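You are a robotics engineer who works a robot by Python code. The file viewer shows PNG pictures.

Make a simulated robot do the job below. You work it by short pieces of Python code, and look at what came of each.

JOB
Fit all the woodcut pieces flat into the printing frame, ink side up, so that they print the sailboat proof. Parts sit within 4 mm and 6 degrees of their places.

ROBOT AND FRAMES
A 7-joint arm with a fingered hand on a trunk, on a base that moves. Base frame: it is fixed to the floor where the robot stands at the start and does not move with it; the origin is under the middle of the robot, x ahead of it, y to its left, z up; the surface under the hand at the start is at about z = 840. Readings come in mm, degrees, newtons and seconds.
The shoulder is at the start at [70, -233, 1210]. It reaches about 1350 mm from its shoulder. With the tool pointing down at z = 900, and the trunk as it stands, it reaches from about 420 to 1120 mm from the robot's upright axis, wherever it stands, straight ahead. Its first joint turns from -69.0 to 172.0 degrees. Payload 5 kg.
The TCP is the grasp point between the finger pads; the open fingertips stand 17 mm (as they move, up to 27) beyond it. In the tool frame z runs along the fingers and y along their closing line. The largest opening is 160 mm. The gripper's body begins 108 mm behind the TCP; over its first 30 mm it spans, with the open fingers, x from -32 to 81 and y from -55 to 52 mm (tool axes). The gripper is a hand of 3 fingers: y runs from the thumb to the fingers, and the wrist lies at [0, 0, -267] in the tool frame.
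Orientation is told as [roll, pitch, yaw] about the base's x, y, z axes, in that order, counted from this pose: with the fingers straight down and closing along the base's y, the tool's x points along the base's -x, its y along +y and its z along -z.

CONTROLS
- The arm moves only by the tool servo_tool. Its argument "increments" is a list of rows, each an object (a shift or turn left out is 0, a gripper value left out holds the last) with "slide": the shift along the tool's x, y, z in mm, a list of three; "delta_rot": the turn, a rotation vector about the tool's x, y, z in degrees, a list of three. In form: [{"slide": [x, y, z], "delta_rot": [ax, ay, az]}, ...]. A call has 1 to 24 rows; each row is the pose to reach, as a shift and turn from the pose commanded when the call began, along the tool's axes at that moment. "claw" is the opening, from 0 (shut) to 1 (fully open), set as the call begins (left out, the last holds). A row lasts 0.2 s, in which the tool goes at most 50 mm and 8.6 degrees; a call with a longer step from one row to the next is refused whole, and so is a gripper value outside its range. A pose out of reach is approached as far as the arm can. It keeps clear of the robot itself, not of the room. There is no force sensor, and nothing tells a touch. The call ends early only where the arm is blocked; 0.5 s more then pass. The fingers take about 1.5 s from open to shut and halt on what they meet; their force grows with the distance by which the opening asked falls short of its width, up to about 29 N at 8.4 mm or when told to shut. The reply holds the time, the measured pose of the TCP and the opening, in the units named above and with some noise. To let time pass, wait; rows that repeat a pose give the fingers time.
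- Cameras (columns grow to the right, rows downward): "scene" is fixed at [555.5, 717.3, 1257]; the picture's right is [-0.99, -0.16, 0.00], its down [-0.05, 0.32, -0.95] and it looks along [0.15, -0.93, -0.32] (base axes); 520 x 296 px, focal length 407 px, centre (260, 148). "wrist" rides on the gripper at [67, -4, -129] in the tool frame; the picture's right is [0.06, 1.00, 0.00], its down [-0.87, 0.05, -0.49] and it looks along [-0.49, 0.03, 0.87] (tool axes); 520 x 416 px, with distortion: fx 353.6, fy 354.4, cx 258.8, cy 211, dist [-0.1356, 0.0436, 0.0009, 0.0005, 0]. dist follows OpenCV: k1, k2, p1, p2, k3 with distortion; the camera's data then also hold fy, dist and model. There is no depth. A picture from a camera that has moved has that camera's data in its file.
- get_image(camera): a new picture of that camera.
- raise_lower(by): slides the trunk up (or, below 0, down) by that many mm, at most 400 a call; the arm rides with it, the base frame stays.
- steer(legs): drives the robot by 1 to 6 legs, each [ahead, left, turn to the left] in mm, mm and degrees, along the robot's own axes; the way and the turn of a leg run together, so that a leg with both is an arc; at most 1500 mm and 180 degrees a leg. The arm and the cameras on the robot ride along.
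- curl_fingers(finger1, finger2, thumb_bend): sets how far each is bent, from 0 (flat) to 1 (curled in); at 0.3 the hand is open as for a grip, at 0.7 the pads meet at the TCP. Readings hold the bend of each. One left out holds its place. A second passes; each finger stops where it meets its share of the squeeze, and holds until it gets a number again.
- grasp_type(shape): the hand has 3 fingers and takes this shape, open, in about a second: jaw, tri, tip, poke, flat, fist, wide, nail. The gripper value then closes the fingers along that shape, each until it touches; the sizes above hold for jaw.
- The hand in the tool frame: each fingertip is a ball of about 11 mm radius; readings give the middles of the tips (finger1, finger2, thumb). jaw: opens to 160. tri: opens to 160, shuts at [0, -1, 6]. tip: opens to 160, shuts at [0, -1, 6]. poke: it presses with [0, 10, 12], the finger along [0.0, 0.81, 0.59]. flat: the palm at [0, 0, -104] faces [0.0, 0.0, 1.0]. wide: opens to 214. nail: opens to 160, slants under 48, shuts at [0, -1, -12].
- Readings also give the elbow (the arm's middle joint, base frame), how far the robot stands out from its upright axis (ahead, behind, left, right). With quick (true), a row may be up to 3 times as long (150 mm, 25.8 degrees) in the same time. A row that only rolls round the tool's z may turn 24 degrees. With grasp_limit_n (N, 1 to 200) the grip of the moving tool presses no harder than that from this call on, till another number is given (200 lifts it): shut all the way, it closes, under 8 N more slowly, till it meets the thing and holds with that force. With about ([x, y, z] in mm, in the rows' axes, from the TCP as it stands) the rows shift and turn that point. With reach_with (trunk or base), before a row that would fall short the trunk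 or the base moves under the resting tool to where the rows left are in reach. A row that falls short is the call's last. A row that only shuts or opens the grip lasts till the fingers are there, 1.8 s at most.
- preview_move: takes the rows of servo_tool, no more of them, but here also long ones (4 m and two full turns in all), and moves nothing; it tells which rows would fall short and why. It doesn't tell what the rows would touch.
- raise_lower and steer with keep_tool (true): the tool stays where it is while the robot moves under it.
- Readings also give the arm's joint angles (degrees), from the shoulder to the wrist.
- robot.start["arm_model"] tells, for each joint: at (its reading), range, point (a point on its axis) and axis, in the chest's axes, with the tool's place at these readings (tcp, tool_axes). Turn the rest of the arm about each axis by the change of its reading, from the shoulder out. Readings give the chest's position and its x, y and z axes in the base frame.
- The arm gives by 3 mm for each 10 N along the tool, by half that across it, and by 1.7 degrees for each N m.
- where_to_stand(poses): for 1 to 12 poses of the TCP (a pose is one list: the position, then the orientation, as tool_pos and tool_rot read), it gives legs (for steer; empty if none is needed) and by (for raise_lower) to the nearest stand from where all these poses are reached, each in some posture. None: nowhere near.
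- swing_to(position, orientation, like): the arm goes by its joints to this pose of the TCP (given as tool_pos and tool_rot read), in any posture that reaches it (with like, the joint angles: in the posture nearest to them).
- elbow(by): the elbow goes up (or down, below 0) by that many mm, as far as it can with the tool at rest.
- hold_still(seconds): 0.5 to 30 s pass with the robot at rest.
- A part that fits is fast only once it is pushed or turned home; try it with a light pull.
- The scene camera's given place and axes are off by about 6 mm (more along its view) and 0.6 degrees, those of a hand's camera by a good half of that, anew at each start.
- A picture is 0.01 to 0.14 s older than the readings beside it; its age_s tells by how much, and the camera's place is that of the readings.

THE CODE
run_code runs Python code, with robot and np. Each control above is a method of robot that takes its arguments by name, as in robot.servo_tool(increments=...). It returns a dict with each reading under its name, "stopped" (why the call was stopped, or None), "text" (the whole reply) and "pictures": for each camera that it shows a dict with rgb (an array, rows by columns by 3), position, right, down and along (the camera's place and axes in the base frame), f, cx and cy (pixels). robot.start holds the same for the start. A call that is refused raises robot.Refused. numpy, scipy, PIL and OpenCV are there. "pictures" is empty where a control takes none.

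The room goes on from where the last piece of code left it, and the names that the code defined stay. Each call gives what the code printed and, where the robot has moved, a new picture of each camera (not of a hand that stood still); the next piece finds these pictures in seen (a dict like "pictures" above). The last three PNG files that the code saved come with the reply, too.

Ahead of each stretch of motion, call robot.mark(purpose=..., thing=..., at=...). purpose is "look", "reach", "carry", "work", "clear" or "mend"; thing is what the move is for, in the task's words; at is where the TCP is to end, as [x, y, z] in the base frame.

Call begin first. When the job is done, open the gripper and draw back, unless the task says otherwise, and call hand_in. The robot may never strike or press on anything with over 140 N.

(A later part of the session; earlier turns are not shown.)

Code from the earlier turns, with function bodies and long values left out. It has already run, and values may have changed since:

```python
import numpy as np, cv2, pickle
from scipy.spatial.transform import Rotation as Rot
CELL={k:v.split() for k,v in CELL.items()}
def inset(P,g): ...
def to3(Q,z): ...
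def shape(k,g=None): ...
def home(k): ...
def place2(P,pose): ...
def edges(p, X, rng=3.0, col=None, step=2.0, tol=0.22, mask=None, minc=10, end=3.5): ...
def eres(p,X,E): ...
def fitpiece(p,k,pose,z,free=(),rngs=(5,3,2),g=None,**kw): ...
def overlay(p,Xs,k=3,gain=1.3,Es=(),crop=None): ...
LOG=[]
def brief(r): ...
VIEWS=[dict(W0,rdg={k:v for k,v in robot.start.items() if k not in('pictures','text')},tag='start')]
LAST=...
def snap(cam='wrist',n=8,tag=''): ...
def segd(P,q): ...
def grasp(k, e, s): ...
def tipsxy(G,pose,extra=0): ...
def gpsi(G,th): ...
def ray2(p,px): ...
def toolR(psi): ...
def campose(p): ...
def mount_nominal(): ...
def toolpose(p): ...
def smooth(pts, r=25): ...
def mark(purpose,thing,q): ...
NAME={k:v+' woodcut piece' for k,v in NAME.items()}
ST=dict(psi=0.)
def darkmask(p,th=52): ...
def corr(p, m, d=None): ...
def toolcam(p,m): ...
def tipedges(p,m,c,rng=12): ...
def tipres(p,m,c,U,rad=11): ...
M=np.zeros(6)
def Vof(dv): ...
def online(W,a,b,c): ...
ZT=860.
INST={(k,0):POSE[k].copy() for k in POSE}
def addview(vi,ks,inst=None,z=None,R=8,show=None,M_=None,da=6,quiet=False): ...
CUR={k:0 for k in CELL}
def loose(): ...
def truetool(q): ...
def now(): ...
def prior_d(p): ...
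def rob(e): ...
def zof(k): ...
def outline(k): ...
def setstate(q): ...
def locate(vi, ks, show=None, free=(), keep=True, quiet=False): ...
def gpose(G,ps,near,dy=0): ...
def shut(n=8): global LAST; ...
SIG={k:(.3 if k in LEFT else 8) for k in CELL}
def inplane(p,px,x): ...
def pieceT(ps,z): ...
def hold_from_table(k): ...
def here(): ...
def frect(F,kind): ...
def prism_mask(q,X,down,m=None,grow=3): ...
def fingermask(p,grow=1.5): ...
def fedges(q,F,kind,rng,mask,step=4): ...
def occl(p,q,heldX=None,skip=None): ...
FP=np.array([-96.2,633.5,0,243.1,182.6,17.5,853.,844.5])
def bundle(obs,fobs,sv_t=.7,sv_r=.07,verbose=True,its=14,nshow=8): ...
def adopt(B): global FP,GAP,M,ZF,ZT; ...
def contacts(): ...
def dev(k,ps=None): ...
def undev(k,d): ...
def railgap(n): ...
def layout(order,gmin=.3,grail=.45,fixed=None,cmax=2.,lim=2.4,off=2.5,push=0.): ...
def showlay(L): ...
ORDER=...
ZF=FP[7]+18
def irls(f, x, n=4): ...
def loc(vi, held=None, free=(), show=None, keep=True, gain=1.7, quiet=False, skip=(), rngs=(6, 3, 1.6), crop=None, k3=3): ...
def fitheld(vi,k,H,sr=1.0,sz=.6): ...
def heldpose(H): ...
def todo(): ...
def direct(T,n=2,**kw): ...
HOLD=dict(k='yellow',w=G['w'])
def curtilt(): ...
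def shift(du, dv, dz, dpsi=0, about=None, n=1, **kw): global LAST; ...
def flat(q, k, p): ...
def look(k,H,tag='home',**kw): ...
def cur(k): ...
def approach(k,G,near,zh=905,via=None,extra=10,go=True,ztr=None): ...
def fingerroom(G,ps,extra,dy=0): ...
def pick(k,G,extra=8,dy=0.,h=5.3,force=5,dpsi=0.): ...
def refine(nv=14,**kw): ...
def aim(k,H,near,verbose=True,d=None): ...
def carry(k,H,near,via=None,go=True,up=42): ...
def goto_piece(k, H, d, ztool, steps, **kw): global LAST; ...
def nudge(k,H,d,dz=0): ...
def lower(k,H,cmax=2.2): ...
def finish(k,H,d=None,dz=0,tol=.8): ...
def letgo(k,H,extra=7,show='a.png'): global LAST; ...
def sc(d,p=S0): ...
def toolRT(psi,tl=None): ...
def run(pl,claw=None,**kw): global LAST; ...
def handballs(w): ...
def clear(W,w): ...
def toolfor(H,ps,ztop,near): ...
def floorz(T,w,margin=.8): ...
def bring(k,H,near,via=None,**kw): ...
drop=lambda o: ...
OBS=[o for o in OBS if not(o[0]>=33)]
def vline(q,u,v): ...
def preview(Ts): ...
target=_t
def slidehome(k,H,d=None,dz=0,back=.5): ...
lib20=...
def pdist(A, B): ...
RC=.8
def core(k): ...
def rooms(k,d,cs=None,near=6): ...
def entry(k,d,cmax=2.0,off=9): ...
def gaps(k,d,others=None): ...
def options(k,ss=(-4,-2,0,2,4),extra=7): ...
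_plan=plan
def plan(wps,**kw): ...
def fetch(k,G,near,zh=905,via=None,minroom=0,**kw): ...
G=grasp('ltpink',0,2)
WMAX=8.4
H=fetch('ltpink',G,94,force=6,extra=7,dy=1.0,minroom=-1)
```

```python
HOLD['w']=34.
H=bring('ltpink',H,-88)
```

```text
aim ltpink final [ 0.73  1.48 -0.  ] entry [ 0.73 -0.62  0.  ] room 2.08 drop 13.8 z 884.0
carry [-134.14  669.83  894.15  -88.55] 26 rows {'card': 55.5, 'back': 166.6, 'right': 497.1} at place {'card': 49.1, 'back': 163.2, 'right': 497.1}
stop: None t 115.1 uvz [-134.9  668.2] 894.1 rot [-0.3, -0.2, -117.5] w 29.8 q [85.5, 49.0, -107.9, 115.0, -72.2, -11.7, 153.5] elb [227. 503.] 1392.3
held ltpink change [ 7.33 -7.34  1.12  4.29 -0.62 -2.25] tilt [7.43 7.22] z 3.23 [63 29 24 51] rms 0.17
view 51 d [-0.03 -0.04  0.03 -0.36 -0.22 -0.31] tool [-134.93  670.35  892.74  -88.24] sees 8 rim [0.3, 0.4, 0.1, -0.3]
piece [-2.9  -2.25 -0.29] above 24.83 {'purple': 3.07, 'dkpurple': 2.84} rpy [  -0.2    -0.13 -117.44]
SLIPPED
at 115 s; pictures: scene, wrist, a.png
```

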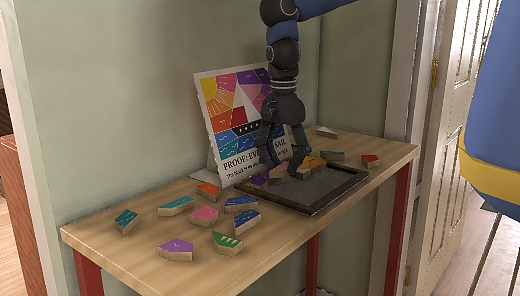

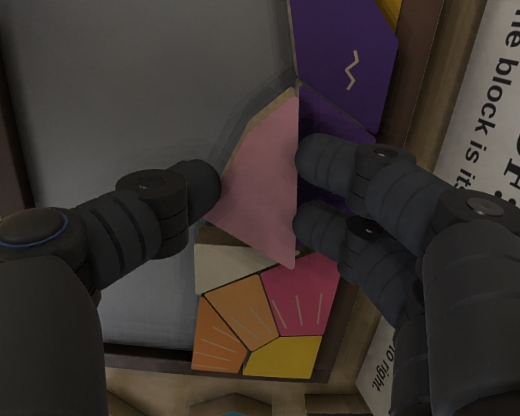

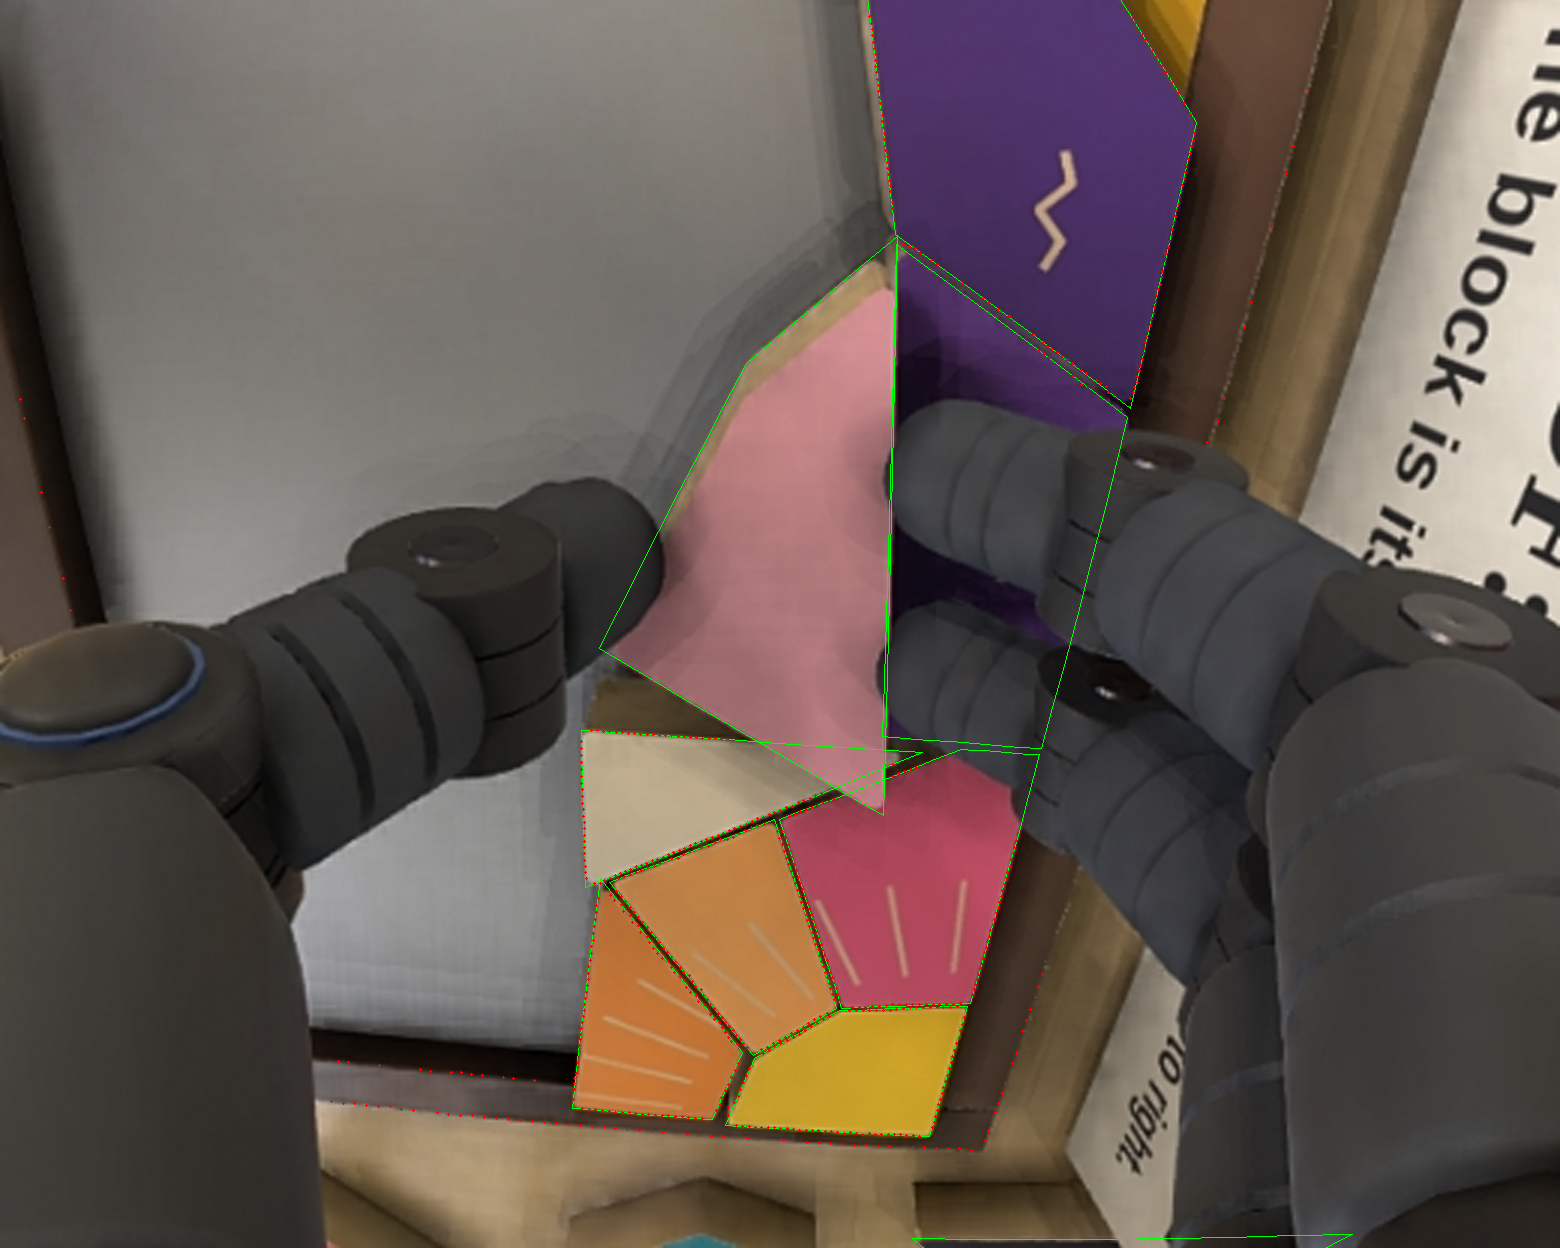

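```python
lib21=r'''
def fitheld(vi,k,H,sr=.8,sz=.6):
    p=VIEWS[vi];q=toolcam(p,M);P=np.c_[shape(k),np.zeros(len(CELL[k]))];m=fingermask(p,-1.5);best=None
    HH=lambda x:(Rot.from_rotvec(x[:3],degrees=True).as_matrix()@H[0],H[1]+x[3:])
    XX=lambda x:P@HH(x)[0].T+HH(x)[1]
    for rngs,tol in(((3,2,1.5),.2),((6,3,1.5),.12),((12,5,2),.16)):
        x=np.zeros(6)
        for rg in rngs:
            E=edges(q,XX(x),rg,mask=m,tol=tol)
            if len(E)<12: break
            x,sd=irls(lambda y:(eres(q,XX(y),E)/max(.4,rg/4),np.r_[2*rob(y/[sr,sr,5,4,4,sz]/2)]),x,3)
        else:
            r=eres(q,XX(x),E);s=(abs(r)<.6).sum()-2*(np.abs(x[:2]).sum()+abs(x[5]))
            if best is None or s>best[0]+8: best=(s,x,E,r)
    s,x,E,r=best;Hn=HH(x);tilt=np.degrees(Hn[0][:2,2])
    print('held',k,'change',x,'tilt',tilt,'z',Hn[1][2].round(2),np.bincount(E[:,0].astype(int),minlength=len(P)),'rms',round(np.median(abs(r))*1.48,2))
    return Hn,XX(x)
'''
open('lib21.py','w').write(lib21);exec(lib21)
q=corr(VIEWS[50],M,VIEWS[50]['d']);setstate(q);H=hold_from_table('ltpink');H,X=fitheld(50,'ltpink',H)
H,X=fitheld(51,'ltpink',H);setstate(corr(VIEWS[51],M,VIEWS[51]['d']));ps,z=heldpose(H);print(dev('ltpink',ps),z-ZF)
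if abs(np.degrees(H[0][:2,2])).max()<2.5: H=lower('ltpink',H)
```

```text
held ltpink change [ 0.19 -0.2   0.03  0.05  0.03 -0.03] tilt [ 0.22 -0.16] z 5.44 [35 28 31 49] rms 0.15
held ltpink change [ 0.    0.1  -0.07 -0.23 -0.31  0.22] tilt [ 0.12 -0.16] z 5.66 [57 29 24 49] rms 0.16
[ 0.17 -0.43  0.38] 22.4091511962132
aim ltpink final [ 0.73  1.48 -0.  ] entry [ 0.73 -0.62  0.  ] room 2.08 drop 13.6 z 884.0
stop: None t 116.1 uvz [-134.2  668.7] 884.0 rot [-0.3, -0.2, -118.0] w 29.8 q [84.8, 49.0, -108.0, 114.3, -71.6, -12.1, 153.3] elb [225. 503.] 1386.9
held ltpink change [ 0.04 -0.14 -0.02  0.02  0.02 -0.04] tilt [ 0.25 -0.12] z 5.62 [56 28 26 49] rms 0.15
view 52 d [ 0.01 -0.06  0.03 -0.2   0.09 -0.08] tool [-133.84  671.13  883.8   -88.71] sees 7 rim [0.7, 0.2, -0.2]
piece [ 1.29  0.32 -0.06] above 13.51 {'purple': 1.06, 'dkpurple': 3.72, 'cream': 2.66} rpy [  -0.24   -0.15 -117.91]
   z over plan -0.17
at 116 s; pictures: scene, wrist, a.png
```

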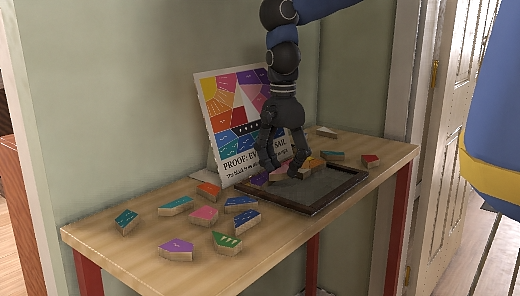

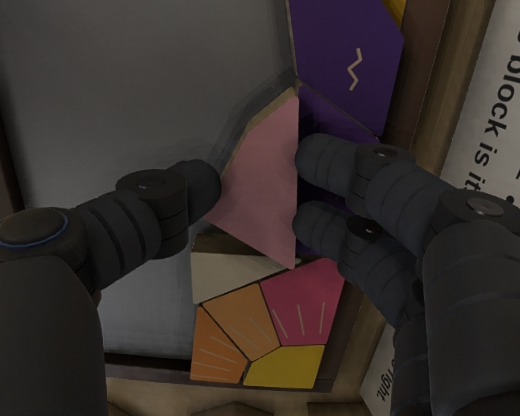

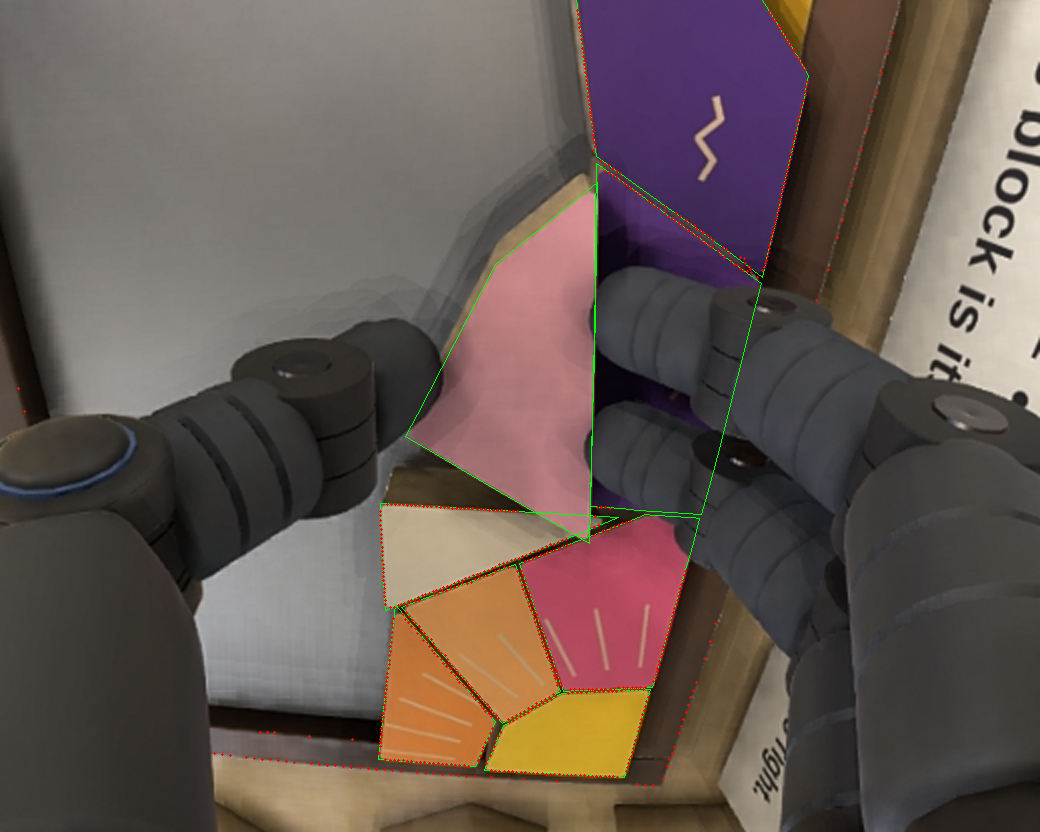

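```python
def letgo(k,H,extra=7,show='a.png'):
    global LAST
    ps,z=heldpose(H);a=here();mark('clear',NAME[k],a)
    LAST=robot.servo_tool(increments=[dict(slide=[0,0,0])],claw=(HOLD['w']+extra)/160);LOG.append({k:v for k,v in LAST.items() if k!='pictures'})
    CUR[k]=max(100,CUR[k]+1);INST[(k,CUR[k])]=ps;SIG[k]=.9
    p=snap(tag='set '+k);vi=len(VIEWS)-1;q=loc(vi,free=[k],show=show,k3=2)
    t=flat(q,k,p);kick=ST['R'].T@to3(cur(k)[:2]-ps[:2],0)
    print('SET',k,'dev',dev(k),'let go at',dev(k,ps),'kick in tool axes',kick[:2],'centre in tool',H[1],'level',t,gaps(k,dev(k)))
    print({j:dev(j).round(1).tolist() for j in ORDER if CUR[j]>=100})
letgo('ltpink',H,extra=24)
```

```text
view 53 d [ 0.   -0.06  0.05 -0.26  0.17 -0.1 ] tool [-133.88  671.05  883.99  -88.68] sees 8 rim [0.6, 0.2, -0.2]
   ltpink [-127.08  671.54   -0.16] moved [ 3.14 -1.76  0.07] [79 25 40 44] 0.12 
SET ltpink dev [ 4.43 -1.43  0.01] let go at [ 1.29  0.32 -0.06] kick in tool axes [-3.1  -1.83] centre in tool [-3.57  2.13  5.62] level {'tilt': [0.3, 0.2], 'dz': 0.3, 'sd': [0.8, 0.7, 0.5], 'rms': 0.12} {'purple': 3.32, 'cream': -0.5}
{'yellow': [1.0, 0.5, 0.1], 'pinkray': [0.7, 0.8, 0.2], 'dkpurple': [-0.6, 0.3, 0.4], 'purple': [-0.1, 0.8, 0.1], 'ltorange': [0.6, 0.4, 0.2], 'dkorange': [-0.8, -1.7, -0.5], 'cream': [2.9, -4.6, 1.2], 'ltpink': [4.4, -1.4, 0.0]}
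at 118 s; pictures: scene, wrist, a.png
```

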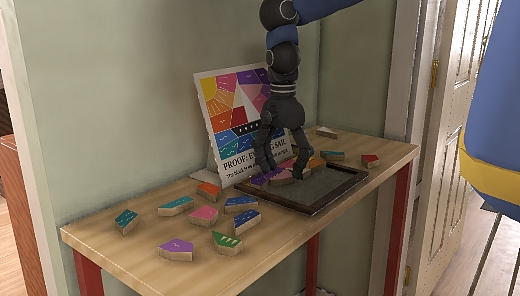

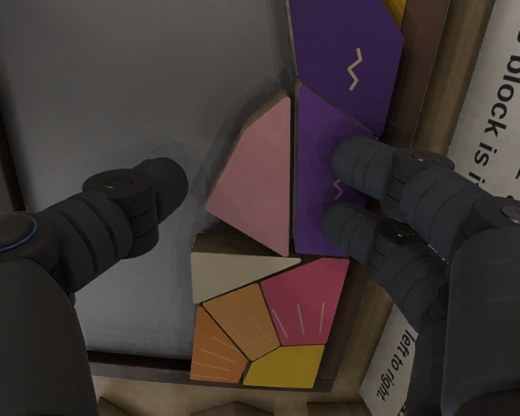

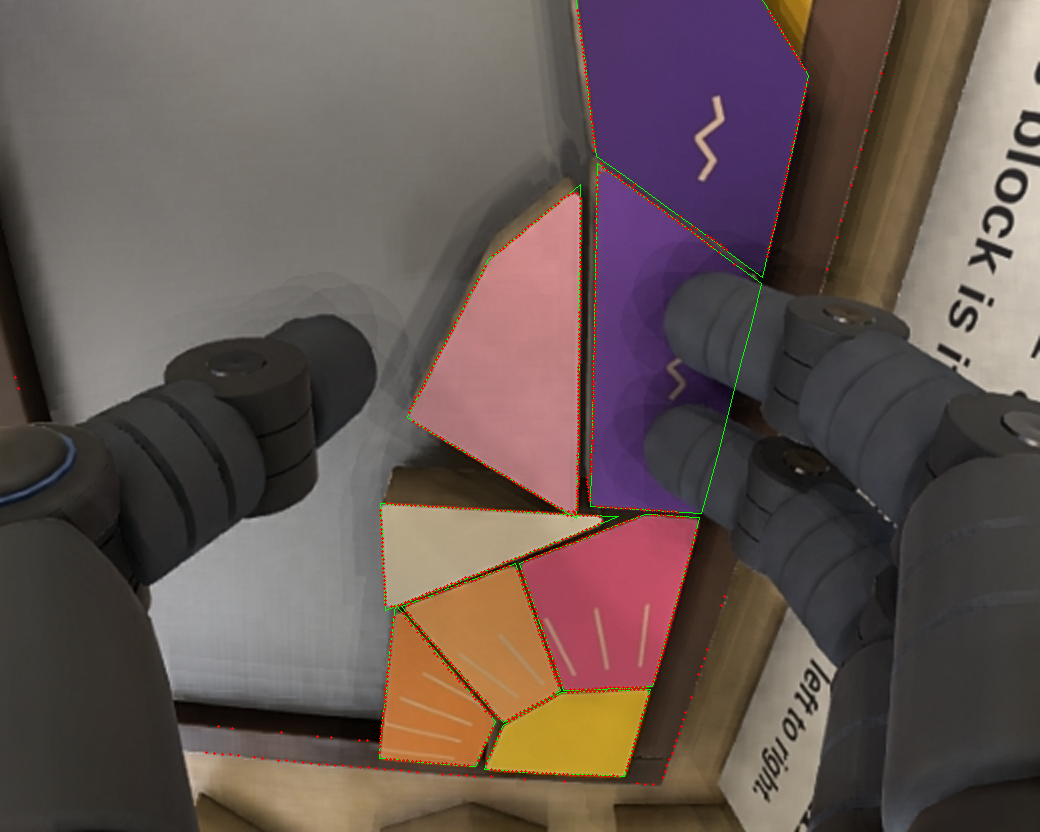

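```python
ORDER='yellow pinkray dkpurple purple ltorange dkorange cream ltpink white ltpurple pink redorange red green ltblue hull ltteal teal navy dkteal blue'.split()
showlay(target('white')[1]);options('white',(-3,0,3))
G=grasp('white',2,0)
H=fetch('white',G,-3,via=[(100,680,915,-45)],force=6,extra=9,dpsi=4,h=5.0)
```

```text
least entry room 1.86 violations 0.0
yellow [0.7, 0.9, -0.0] c3.8; pinkray [1.2, 0.7, -0.0] c4.0; dkpurple [0.7, 0.7, -0.0] c4.0; purple [0.0, 0.6, -0.0] c1.9; ltorange [1.0, 1.2, -0.0] c3.2; dkorange [0.5, 1.5, -0.0] c2.2; cream [1.8, 0.8, -0.0] c2.2; ltpink [-0.0, 1.1, -0.0] c4.0; white [0.6, 1.3, -0.0] c2.4; ltpurple [-0.7, 0.9, -0.0] c2.3; pink [0.0, 0.2, -0.0] c1.9; redorange [0.7, 2.0, -0.0] c3.8; red [0.1, 1.3, -0.0] c1.9; green [-0.6, 1.3, -0.0] c1.9; ltblue [0.5, 2.1, -0.0] c4.0; hull [-0.0, 1.9, -0.0] c2.2; ltteal [-0.0, 1.9, -0.0] c2.1; teal [-0.0, 2.6, -0.0] c2.3; navy [-0.0, 1.5, -0.0] c2.0; dkteal [-1.9, -0.0, -0.0] c1.9; blue [-0.0, -0.0, -0.0] c1.9
white [299.45 799.43 179.01]
  e0 s-3 w35.0 al-30 m31 vd17 pick 149 place -30 [] {}
  e0 s0 w36.8 al-30 m28 vd13 pick 149 place -30 [] {}
  e0 s3 w38.5 al-30 m25 vd10 pick 149 place -30 [] {}
  e2 s-3 w38.1 al30 m12 vd25 pick -1 place -180 [] {}
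  e2 s0 w36.4 al30 m15 vd28 pick -1 place -180 [] {}
  e2 s3 w34.6 al30 m18 vd31 pick -1 place -180 [] {}
to white [300.3  799.41 905.    -0.99] 14 rows {'card': 49.9, 'back': 65.9, 'right': 23.9}
stop: None t 120.9 uvz [300.7 797.2] 903.6 rot [0.3, 0.1, -30.3] w 57.8 q [93.7, 62.7, -118.4, 74.3, -66.0, 8.1, 14.5] elb [310. 396.] 1437.3
view 54 d [ 0.   -0.01 -0.    0.01 -0.01  0.53] tool [300.75 798.14 903.77  -1.11] sees 2 rim []
   white [299.32 798.8  178.92] moved [-0.12 -0.63 -0.09] [94 43 79] 0.09 
room [(44.2, 'ltblue'), (26.4, 'ltblue'), (95.7, 'ltblue')] [299.32 798.8  178.92]
down [299.78 798.79 863.7    2.92] {'card': 166.4, 'back': 66.6, 'right': 26.0}
stop: None t 122.8 uvz [299.6 797.3] 864.5 rot [0.0, 0.1, -26.4] w 45.4 q [90.2, 61.5, -118.6, 72.6, -62.7, 7.9, 10.8] elb [306. 406.] 1419.1
stop: None t 123.9 uvz [299.6 797.3] 864.5 rot [0.0, 0.1, -26.4] w 30.6 q [90.2, 61.5, -118.6, 72.6, -62.7, 7.9, 10.8] elb [306. 406.] 1419.1
[[14.7, 24.2, 5.6], [-15.3, 26.5, 6.7], [-0.6, -27.8, 4.6]]
view 55 d [-0.    0.   -0.   -0.02  0.04  0.13] tool [300.22 798.63 864.44   2.84] sees 2 rim []
   white [300.75 801.05 184.82] moved [1.43 2.25 5.9 ] [77 51 47] 0.11 
held white change [-0.06  0.   -0.02 -0.02  0.01  0.02] tilt [ 0.11 -0.07] z 5.76 [84 52 62] rms 0.11
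at 124 s; pictures: scene, wrist, a.png, b.png
```

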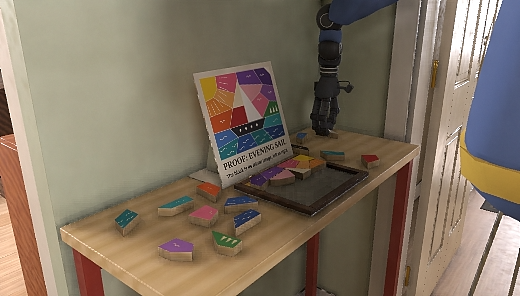

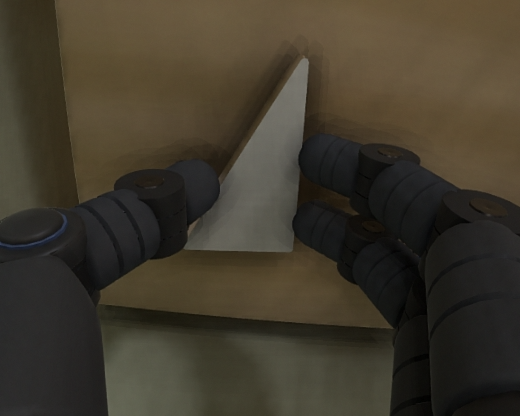

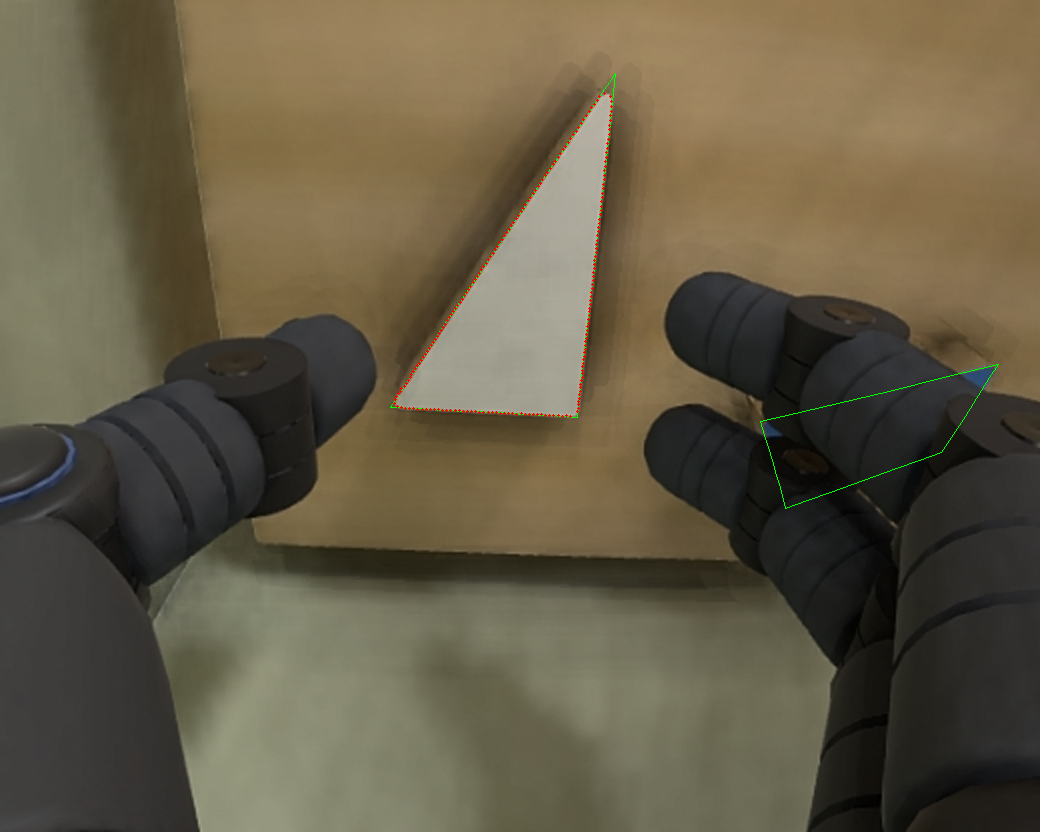

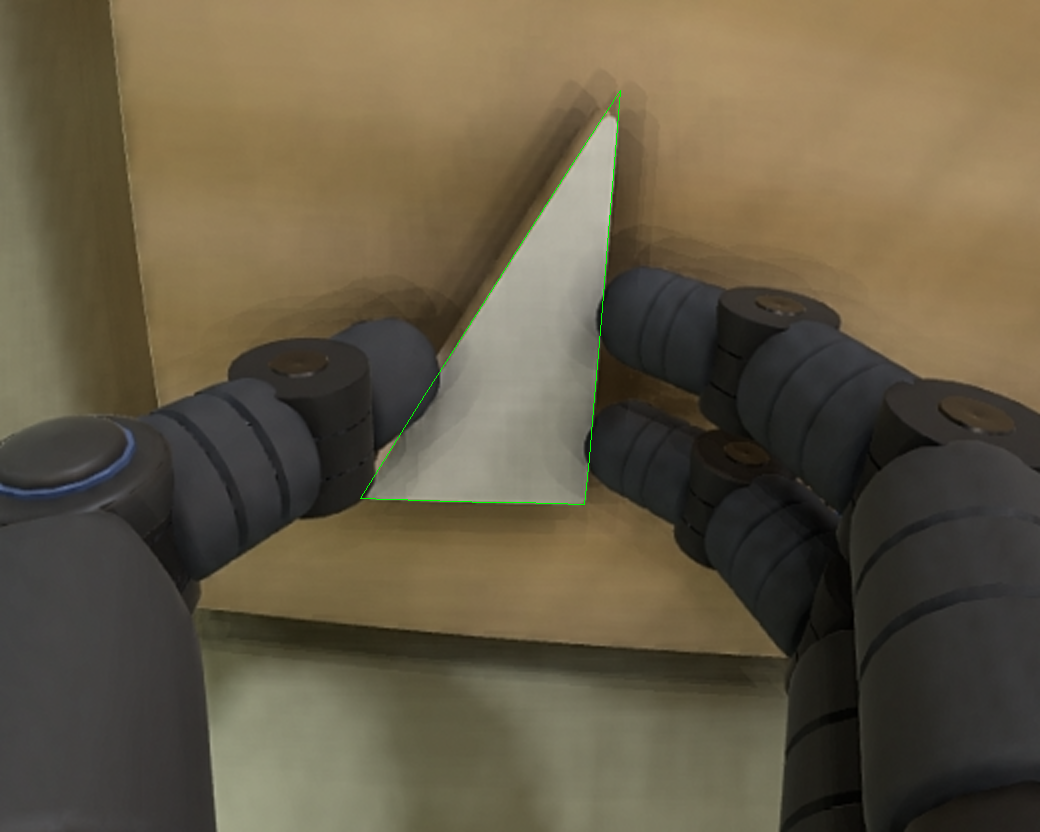

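```python
HOLD['w']=34.;_entry=entry
def entry(k,d): return _entry(k,d,**EK)
EK=dict(off=13.5,cmax=1.9)
H=bring('white',H,178,via=[(170,660,908,70)])
```

```text
aim white final [ 0.65  1.33 -0.  ] entry [ 1.15 -9.52  0.  ] room 1.93 drop 13.5 z 884.0
carry [-107.96  625.07  894.43  177.84] 25 rows {'card': 79.5, 'back': 66.7, 'right': 28.5} at place {'card': 91.0, 'back': 181.6, 'right': 438.7}
stop: None t 129.6 uvz [-110.1  622.7] 892.2 rot [0.2, 0.0, 148.4] w 30.1 q [96.2, 50.5, -123.9, 121.4, -63.1, -11.6, -110.1] elb [240. 493.] 1456.8
held white change [-0.68  0.16 -2.45 -1.2  -0.5   0.25] tilt [-0.07 -0.74] z 6.02 [90 52 65] rms 0.18
view 56 d [0.02 0.02 0.07 0.11 0.47 0.41] tool [-108.81  623.95  893.27  177.71] sees 8 rim [-0.0, -0.4, 0.0, 0.6]
piece [ -0.06 -11.78   2.32] above 22.58 {'cream': 4.75, 'ltpink': -0.14} rpy [  0.16   0.01 148.51]
aim white final [ 0.65  1.33 -0.  ] entry [ 1.15 -9.32  0.  ] room 1.93 drop 13.3 z 884.0
stop: None t 130.9 uvz [-108.6  625.3] 884.5 rot [0.1, -0.1, 146.4] w 30.1 q [95.2, 50.5, -123.7, 120.5, -62.5, -11.9, -108.9] elb [240. 494.] 1447.5
held white change [-0.2  -0.1  -0.04  0.05  0.01 -0.02] tilt [ 0.03 -0.94] z 6.0 [87 52 65] rms 0.15
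view 57 d [ 0.04 -0.01 -0.03 -0.11  0.15  0.34] tool [-107.48  626.24  884.18  175.57] sees 7 rim [0.0, -0.6, -0.0, 0.4]
piece [ 1.14 -9.43  0.22] above 13.52 {'cream': 2.21, 'ltpink': 1.83} rpy [  0.04  -0.07 146.37]
   z over plan 0.21
at 131 s; pictures: scene, wrist, a.png
```

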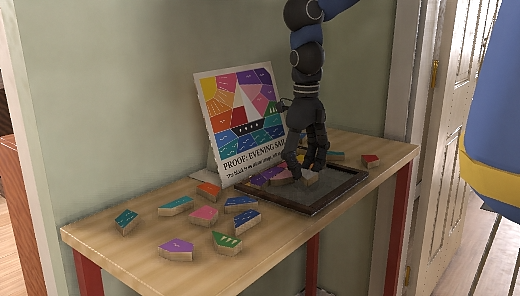

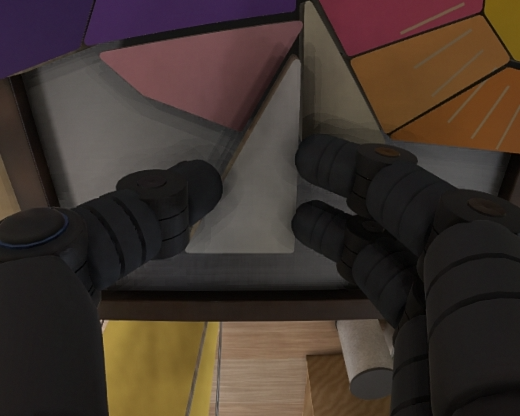

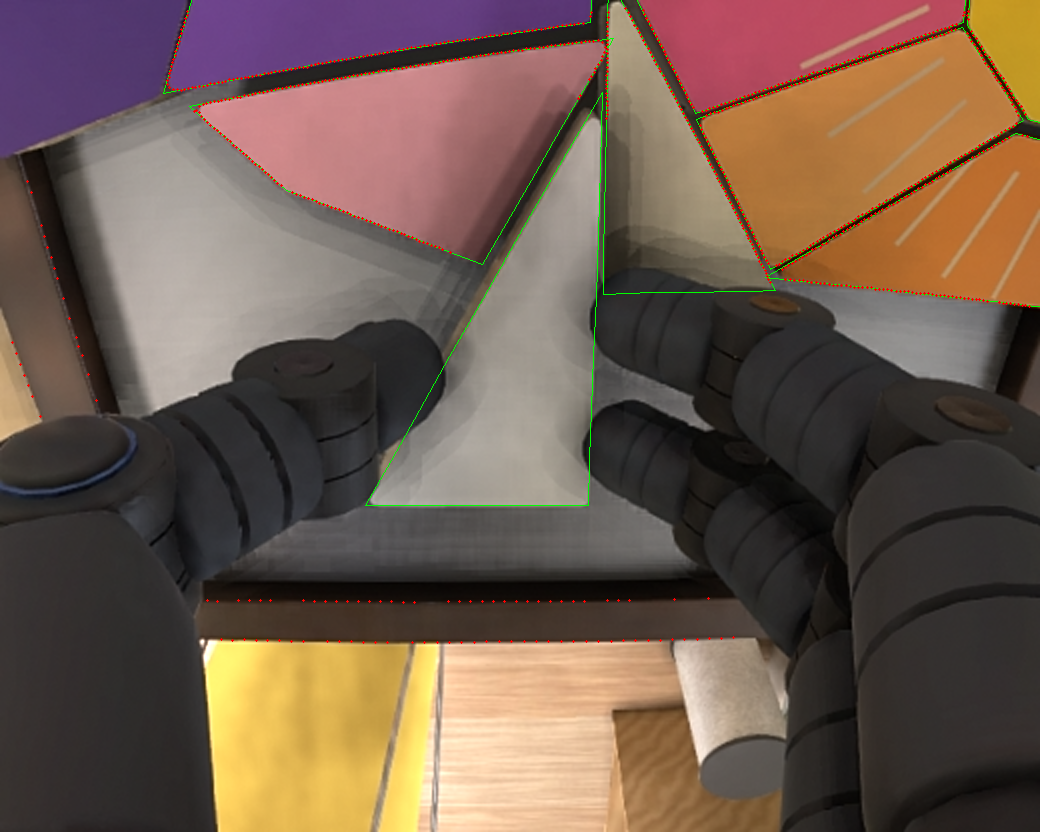

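```python
def slidehome(k,H,d=None,dz=0,back=.5,rise=0):
    global LAST
    if d is not None: HOLD['d']=np.asarray(d,float)
    d=HOLD['d'];ps,_=heldpose(H);L=np.linalg.norm((d-dev(k,ps))[:2]);n=max(2,int(np.ceil(L/2.)))
    steps=[(1-(1-(i+1)/n)**1.4,dz) for i in range(n)]+([(1,dz),(1-min(back/L,1),dz+rise)] if back or rise else [])
    goto_piece(k,H,d,here()[2]+1,steps)
    for j,v in rooms(k,d).items():
        if j in CELL and v<1: SIG[j]=.95
    fr=[j for j,v in rooms(k,d).items() if j in CELL and v<-1.]
    H,ps,z,g=look(k,H,'home',show='a.png',k3=2,rngs=(9,4,1.6),free=fr);HOLD['H']=H
    print({j:dev(j).round(1).tolist() for j in ORDER if CUR[j]>=100});return H,g
INST[('ltpink',CUR['ltpink']+1)]=undev('ltpink',np.array([1.2,.6,0]));CUR['ltpink']+=1
H,g=slidehome('white',H,[.4,1.0,0],rise=1.3)
```

```text
stop: None t 133.0 uvz [-108.3  635.9] 885.7 rot [0.1, -0.1, 146.4] w 29.7 q [95.2, 50.0, -123.3, 119.3, -62.6, -11.2, -109.4] elb [236. 498.] 1449.5
held white change [-0.26 -0.27  0.   -0.03 -0.03 -0.18] tilt [ 0.29 -1.2 ] z 5.82 [88 52 66] rms 0.14
view 58 d [ 0.03  0.03 -0.03 -0.11  0.76 -0.02] tool [-108.38  636.72  885.06  175.56] sees 8 rim [-0.1, -0.8, 0.0, 0.2]
   ltpink [-129.91  674.52    0.16] moved [0.39 0.94 0.32] [98 27 37  0] 0.15 
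piece [0.24 0.94 0.22] above 14.58 {'purple': 3.39, 'cream': 2.93, 'ltpink': -0.32} rpy [  0.1   -0.09 146.36]
{'yellow': [0.9, 0.5, 0.3], 'pinkray': [0.7, 0.8, 0.1], 'dkpurple': [-0.7, 0.5, 0.5], 'purple': [-0.4, 0.7, 0.2], 'ltorange': [0.6, 0.5, 0.2], 'dkorange': [-1.1, -1.7, -0.7], 'cream': [2.9, -4.9, 1.3], 'ltpink': [1.6, 1.5, 0.3]}
at 133 s; pictures: scene, wrist, a.png
```

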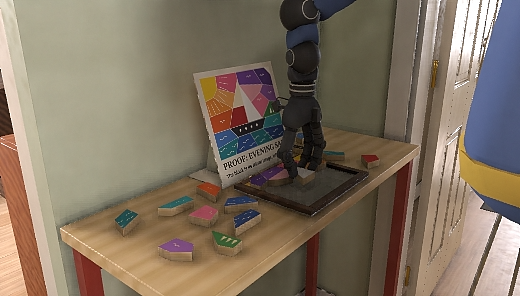

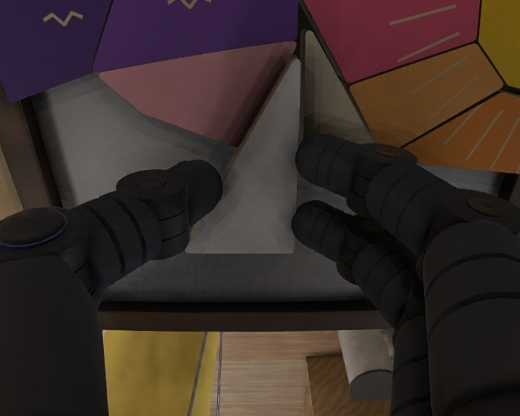

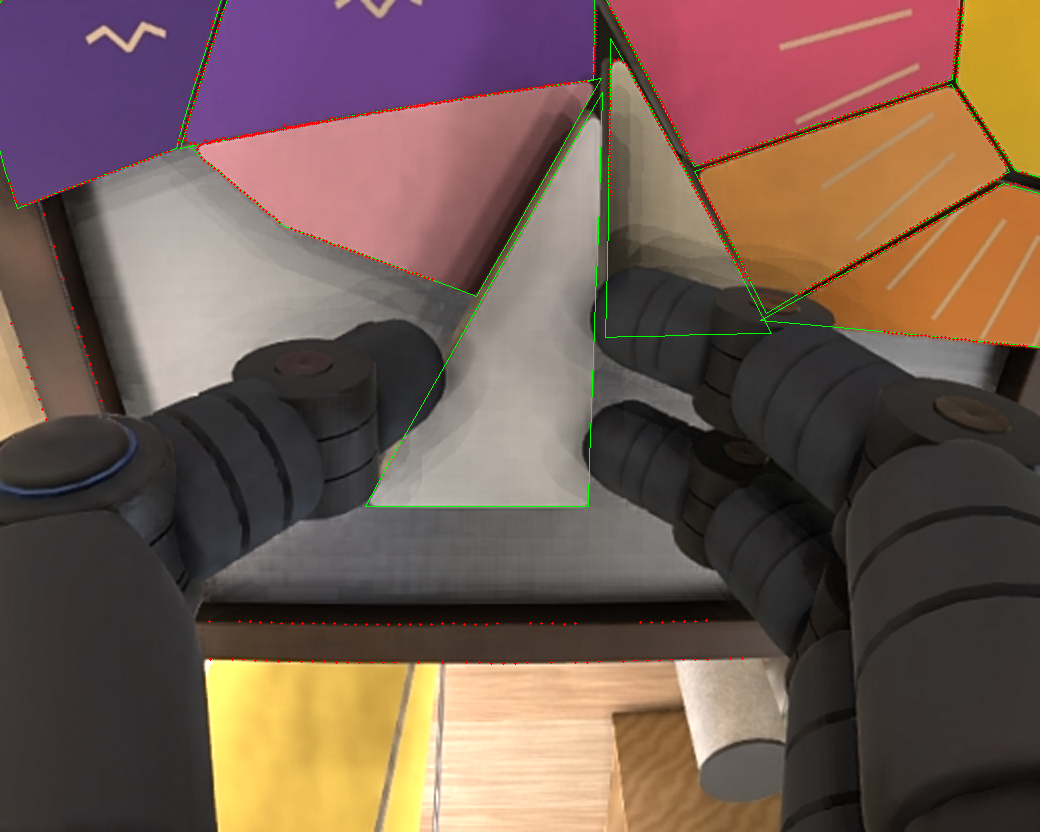

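```python
letgo('white',H,extra=8)
```

```text
view 59 d [ 0.01  0.   -0.01 -0.09  0.9   0.18] tool [-108.45  636.69  885.22  175.59] sees 9 rim [-0.1, -0.4, 0.1, 0.4]
   cream [-75.05 660.33  -0.8 ] moved [ 1.02  0.15 -1.93] [57  0 56] 0.16 WEAK
   white [-106.    628.27    0.97] moved [ 3.56 -4.85  0.92] [102  47  69] 0.11 
   ltpink [-130.51  674.45    0.14] moved [-0.6  -0.07 -0.02] [99 27 47 58] 0.16 
SET white dev [ 3.81 -3.89  1.14] let go at [0.24 0.94 0.22] kick in tool axes [-4.56  3.92] centre in tool [-3.6  -1.16  5.82] level {'tilt': [-1.3, 0.3], 'dz': -1.0, 'sd': [5.1, 1.0, 3.1], 'rms': 0.11} {'cream': 0.85, 'ltpink': 4.85}
{'yellow': [0.9, 0.5, 0.4], 'pinkray': [0.7, 0.8, 0.2], 'dkpurple': [-0.7, 0.5, 0.5], 'purple': [-0.6, 0.6, 0.2], 'ltorange': [0.6, 0.5, 0.1], 'dkorange': [-1.1, -1.7, -0.7], 'cream': [4.0, -4.7, -0.6], 'ltpink': [1.0, 1.5, 0.3], 'white': [3.8, -3.9, 1.1]}
at 134 s; pictures: scene, wrist, a.png
```

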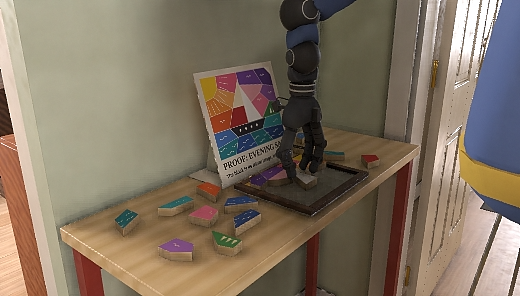

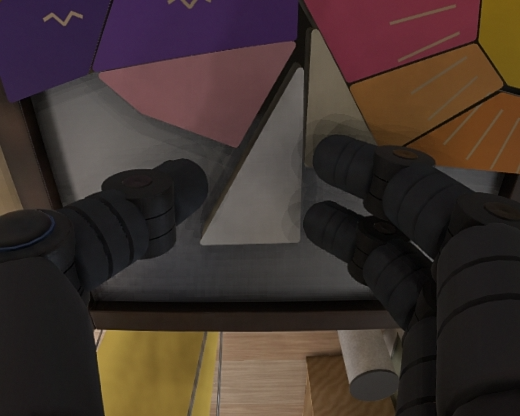

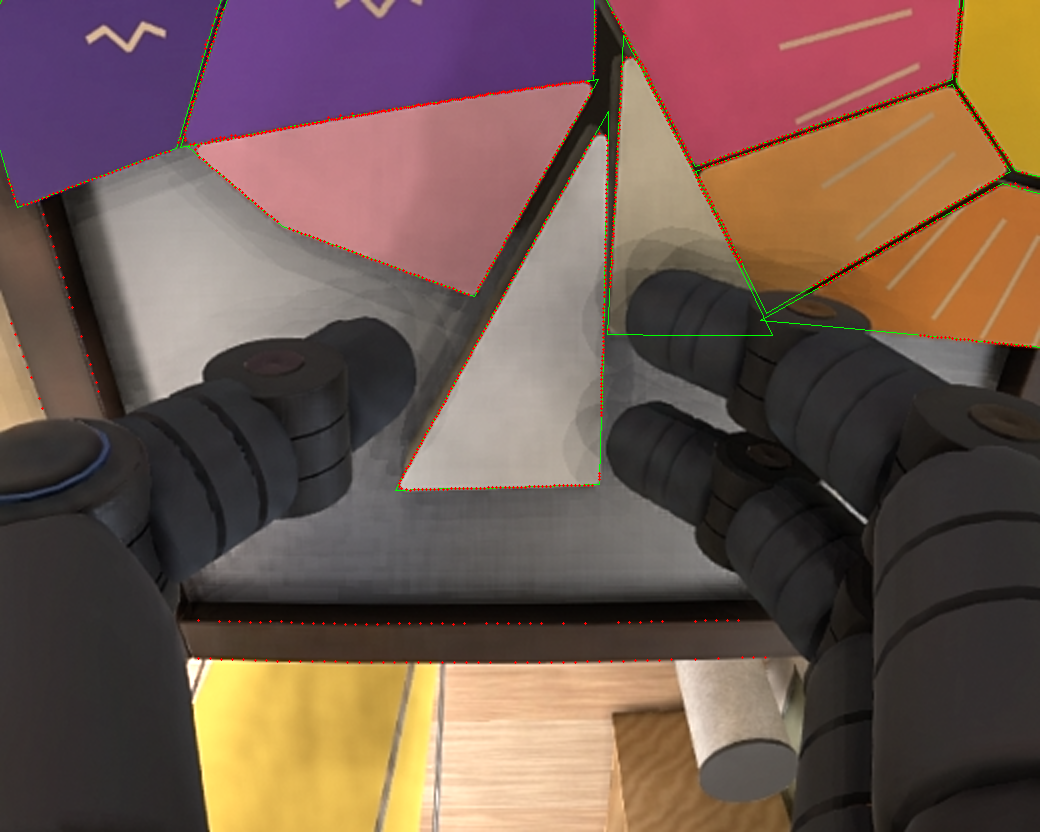

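```python
EK=dict(off=9,cmax=1.9)
G=grasp('ltpurple',0,.8);print(G['al'],G['m'],G['vd'])
H=fetch('ltpurple',G,189,force=6,extra=8,h=4.6)
```

```text
2.687332234344931 3.865571554651705 1.0048083343041694
to ltpurple [-495.73  638.63  905.    188.58] 12 rows {'card': 93.5, 'back': 180.8, 'right': 436.7}
stop: None t 137.1 uvz [-495.9  638.2] 905.9 rot [-0.1, 0.3, 159.2] w 49.0 q [91.2, 10.3, -113.8, 108.0, -67.3, -6.5, -91.6] elb [-110.  665.] 1435.7
view 60 d [-0.04 -0.02 -0.03  0.51  0.01  0.03] tool [-496.07  639.37  905.58  188.37] sees 4 rim []
   ltpurple [-495.17  637.86  264.61] moved [-0.33 -0.1   0.2 ] [33 36 25 29 18] 0.14 
room [(39.6, 'green'), (19.6, 'green'), (82.6, 'green')] [-495.17  637.86  264.61]
down [-495.67  638.59  863.3   188.78] {'card': 211.7, 'back': 182.0, 'right': 823.7}
stop: None t 139.2 uvz [-494.7  637.5] 862.0 rot [0.0, 0.0, 159.7] w 47.5 q [88.1, 9.8, -115.6, 105.4, -65.4, -8.7, -94.2] elb [-113.  665.] 1402.6
stop: None t 140.4 uvz [-494.7  637.6] 862.0 rot [0.0, 0.0, 159.7] w 37.0 q [88.1, 9.8, -115.6, 105.4, -65.4, -8.7, -94.2] elb [-113.  665.] 1402.6
[[14.7, 29.1, 6.3], [-14.8, 29.3, 6.1], [-0.3, -28.8, 5.5]]
view 61 d [-0.02  0.04  0.   -0.48 -0.09 -0.3 ] tool [-494.65  638.47  861.9   188.88] sees 2 rim []
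   ltpurple [-493.74  637.81  264.42] moved [ 1.43 -0.05 -0.19] [10 43 20 31 23] 0.16 
held ltpurple change [ 0.5   0.16  0.04  0.1   0.05 -0.25] tilt [-0.15  0.51] z 2.95 [15 45 21 34 23] rms 0.11
at 140 s; pictures: scene, wrist, a.png, b.png
```

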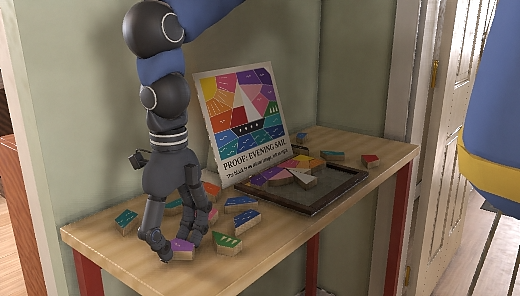

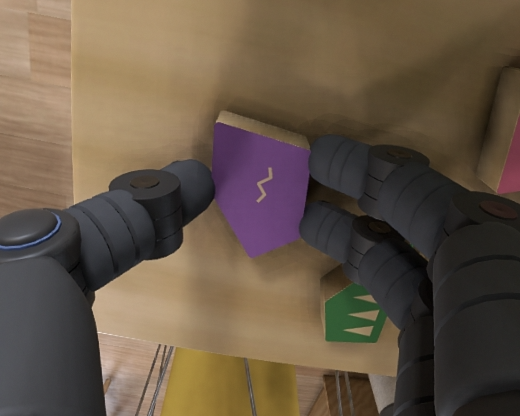

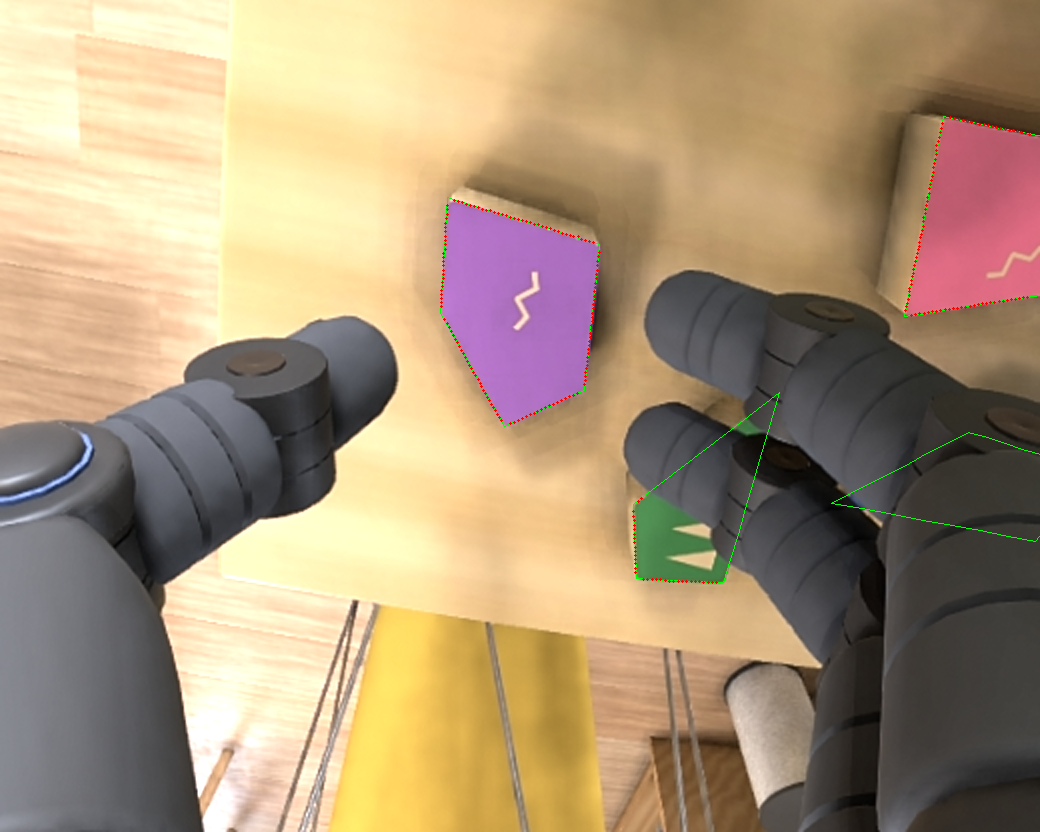

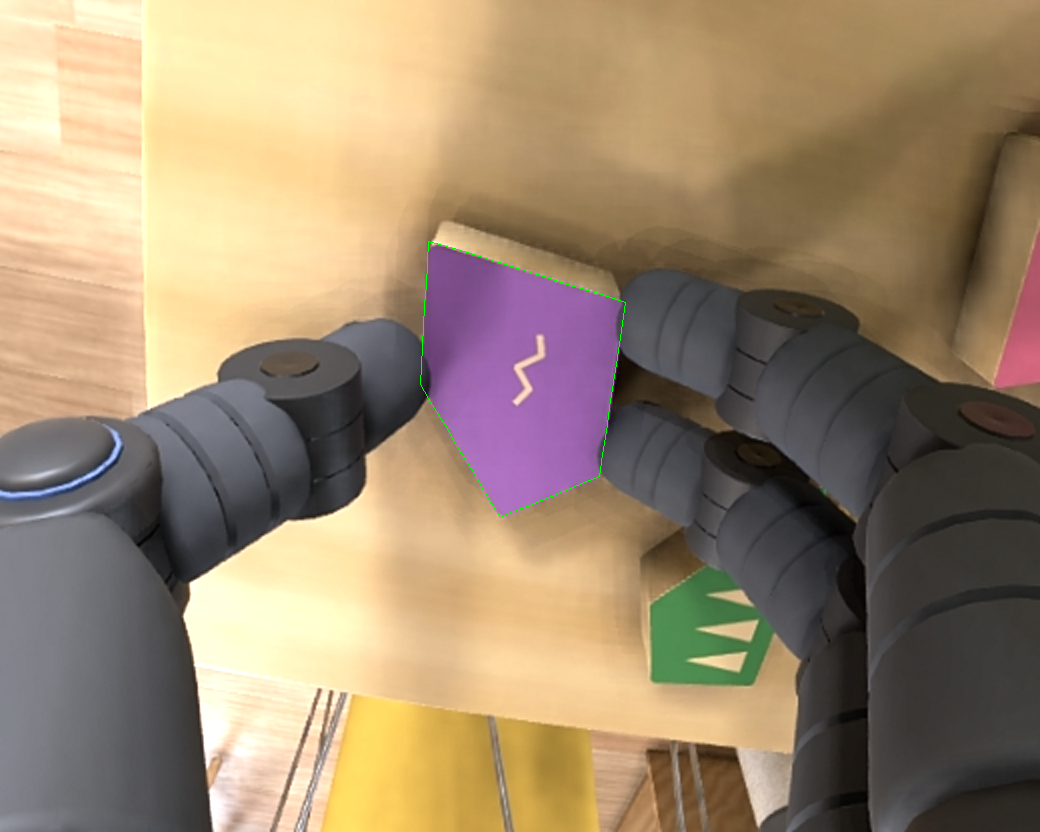

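```python
import inspect
H=bring('ltpurple',H,-76)
```

```text
aim ltpurple final [-0.69  0.9  -0.  ] entry [ 0.81 -0.7   0.  ] room 1.94 drop 16.4 z 884.0
carry [-192.56  656.95  891.62  -75.66] 36 rows {'card': 64.5, 'back': 177.3, 'right': 555.6} at place {'card': 59.4, 'back': 174.4, 'right': 557.1}
stop: None t 148.7 uvz [-192.4  656.2] 892.1 rot [-0.2, -0.2, -104.8] w 34.6 q [86.2, 43.4, -109.7, 116.6, -71.4, -12.6, 147.8] elb [185. 539.] 1397.1
held ltpurple change [-0.11  0.27  0.27 -0.01 -0.41  0.41] tilt [-0.42  0.4 ] z 3.36 [14 45 24 32 23] rms 0.13
view 62 d [ 0.01 -0.03  0.03 -0.45  0.37 -0.37] tool [-192.92  657.35  891.67  -75.53] sees 9 rim [-0.1, 0.5, 0.4, 0.3, -0.5, -0.1]
piece [ 0.57 -0.72 -0.14] above 23.65 {'purple': 2.66, 'dkpurple': 1.86, 'ltpink': 2.49, 'left': 1.65} rpy [  -0.19   -0.21 -104.73]
aim ltpurple final [-0.69  0.9  -0.  ] entry [ 0.86 -0.65  0.  ] room 1.9 drop 15.9 z 884.0
stop: None t 149.8 uvz [-193.   656.3] 884.3 rot [-0.2, -0.2, -104.8] w 34.6 q [85.5, 43.3, -109.8, 116.1, -71.0, -13.1, 147.3] elb [184. 541.] 1391.5
held ltpurple change [-0.03  0.03  0.   -0.01  0.01  0.01] tilt [-0.46  0.37] z 3.36 [14 45 26 32 23] rms 0.12
view 63 d [ 0.01 -0.01  0.04 -0.26  0.24  0.14] tool [-192.56  657.73  883.95  -75.52] sees 9 rim [0.0, 0.4, 0.3, -0.5, -0.1]
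piece [ 0.93 -0.33 -0.13] above 15.91 {'purple': 2.28, 'dkpurple': 1.57, 'ltpink': 2.09, 'left': 2.01} rpy [  -0.19   -0.17 -104.72]
   z over plan -0.03
at 150 s; pictures: scene, wrist, a.png
```

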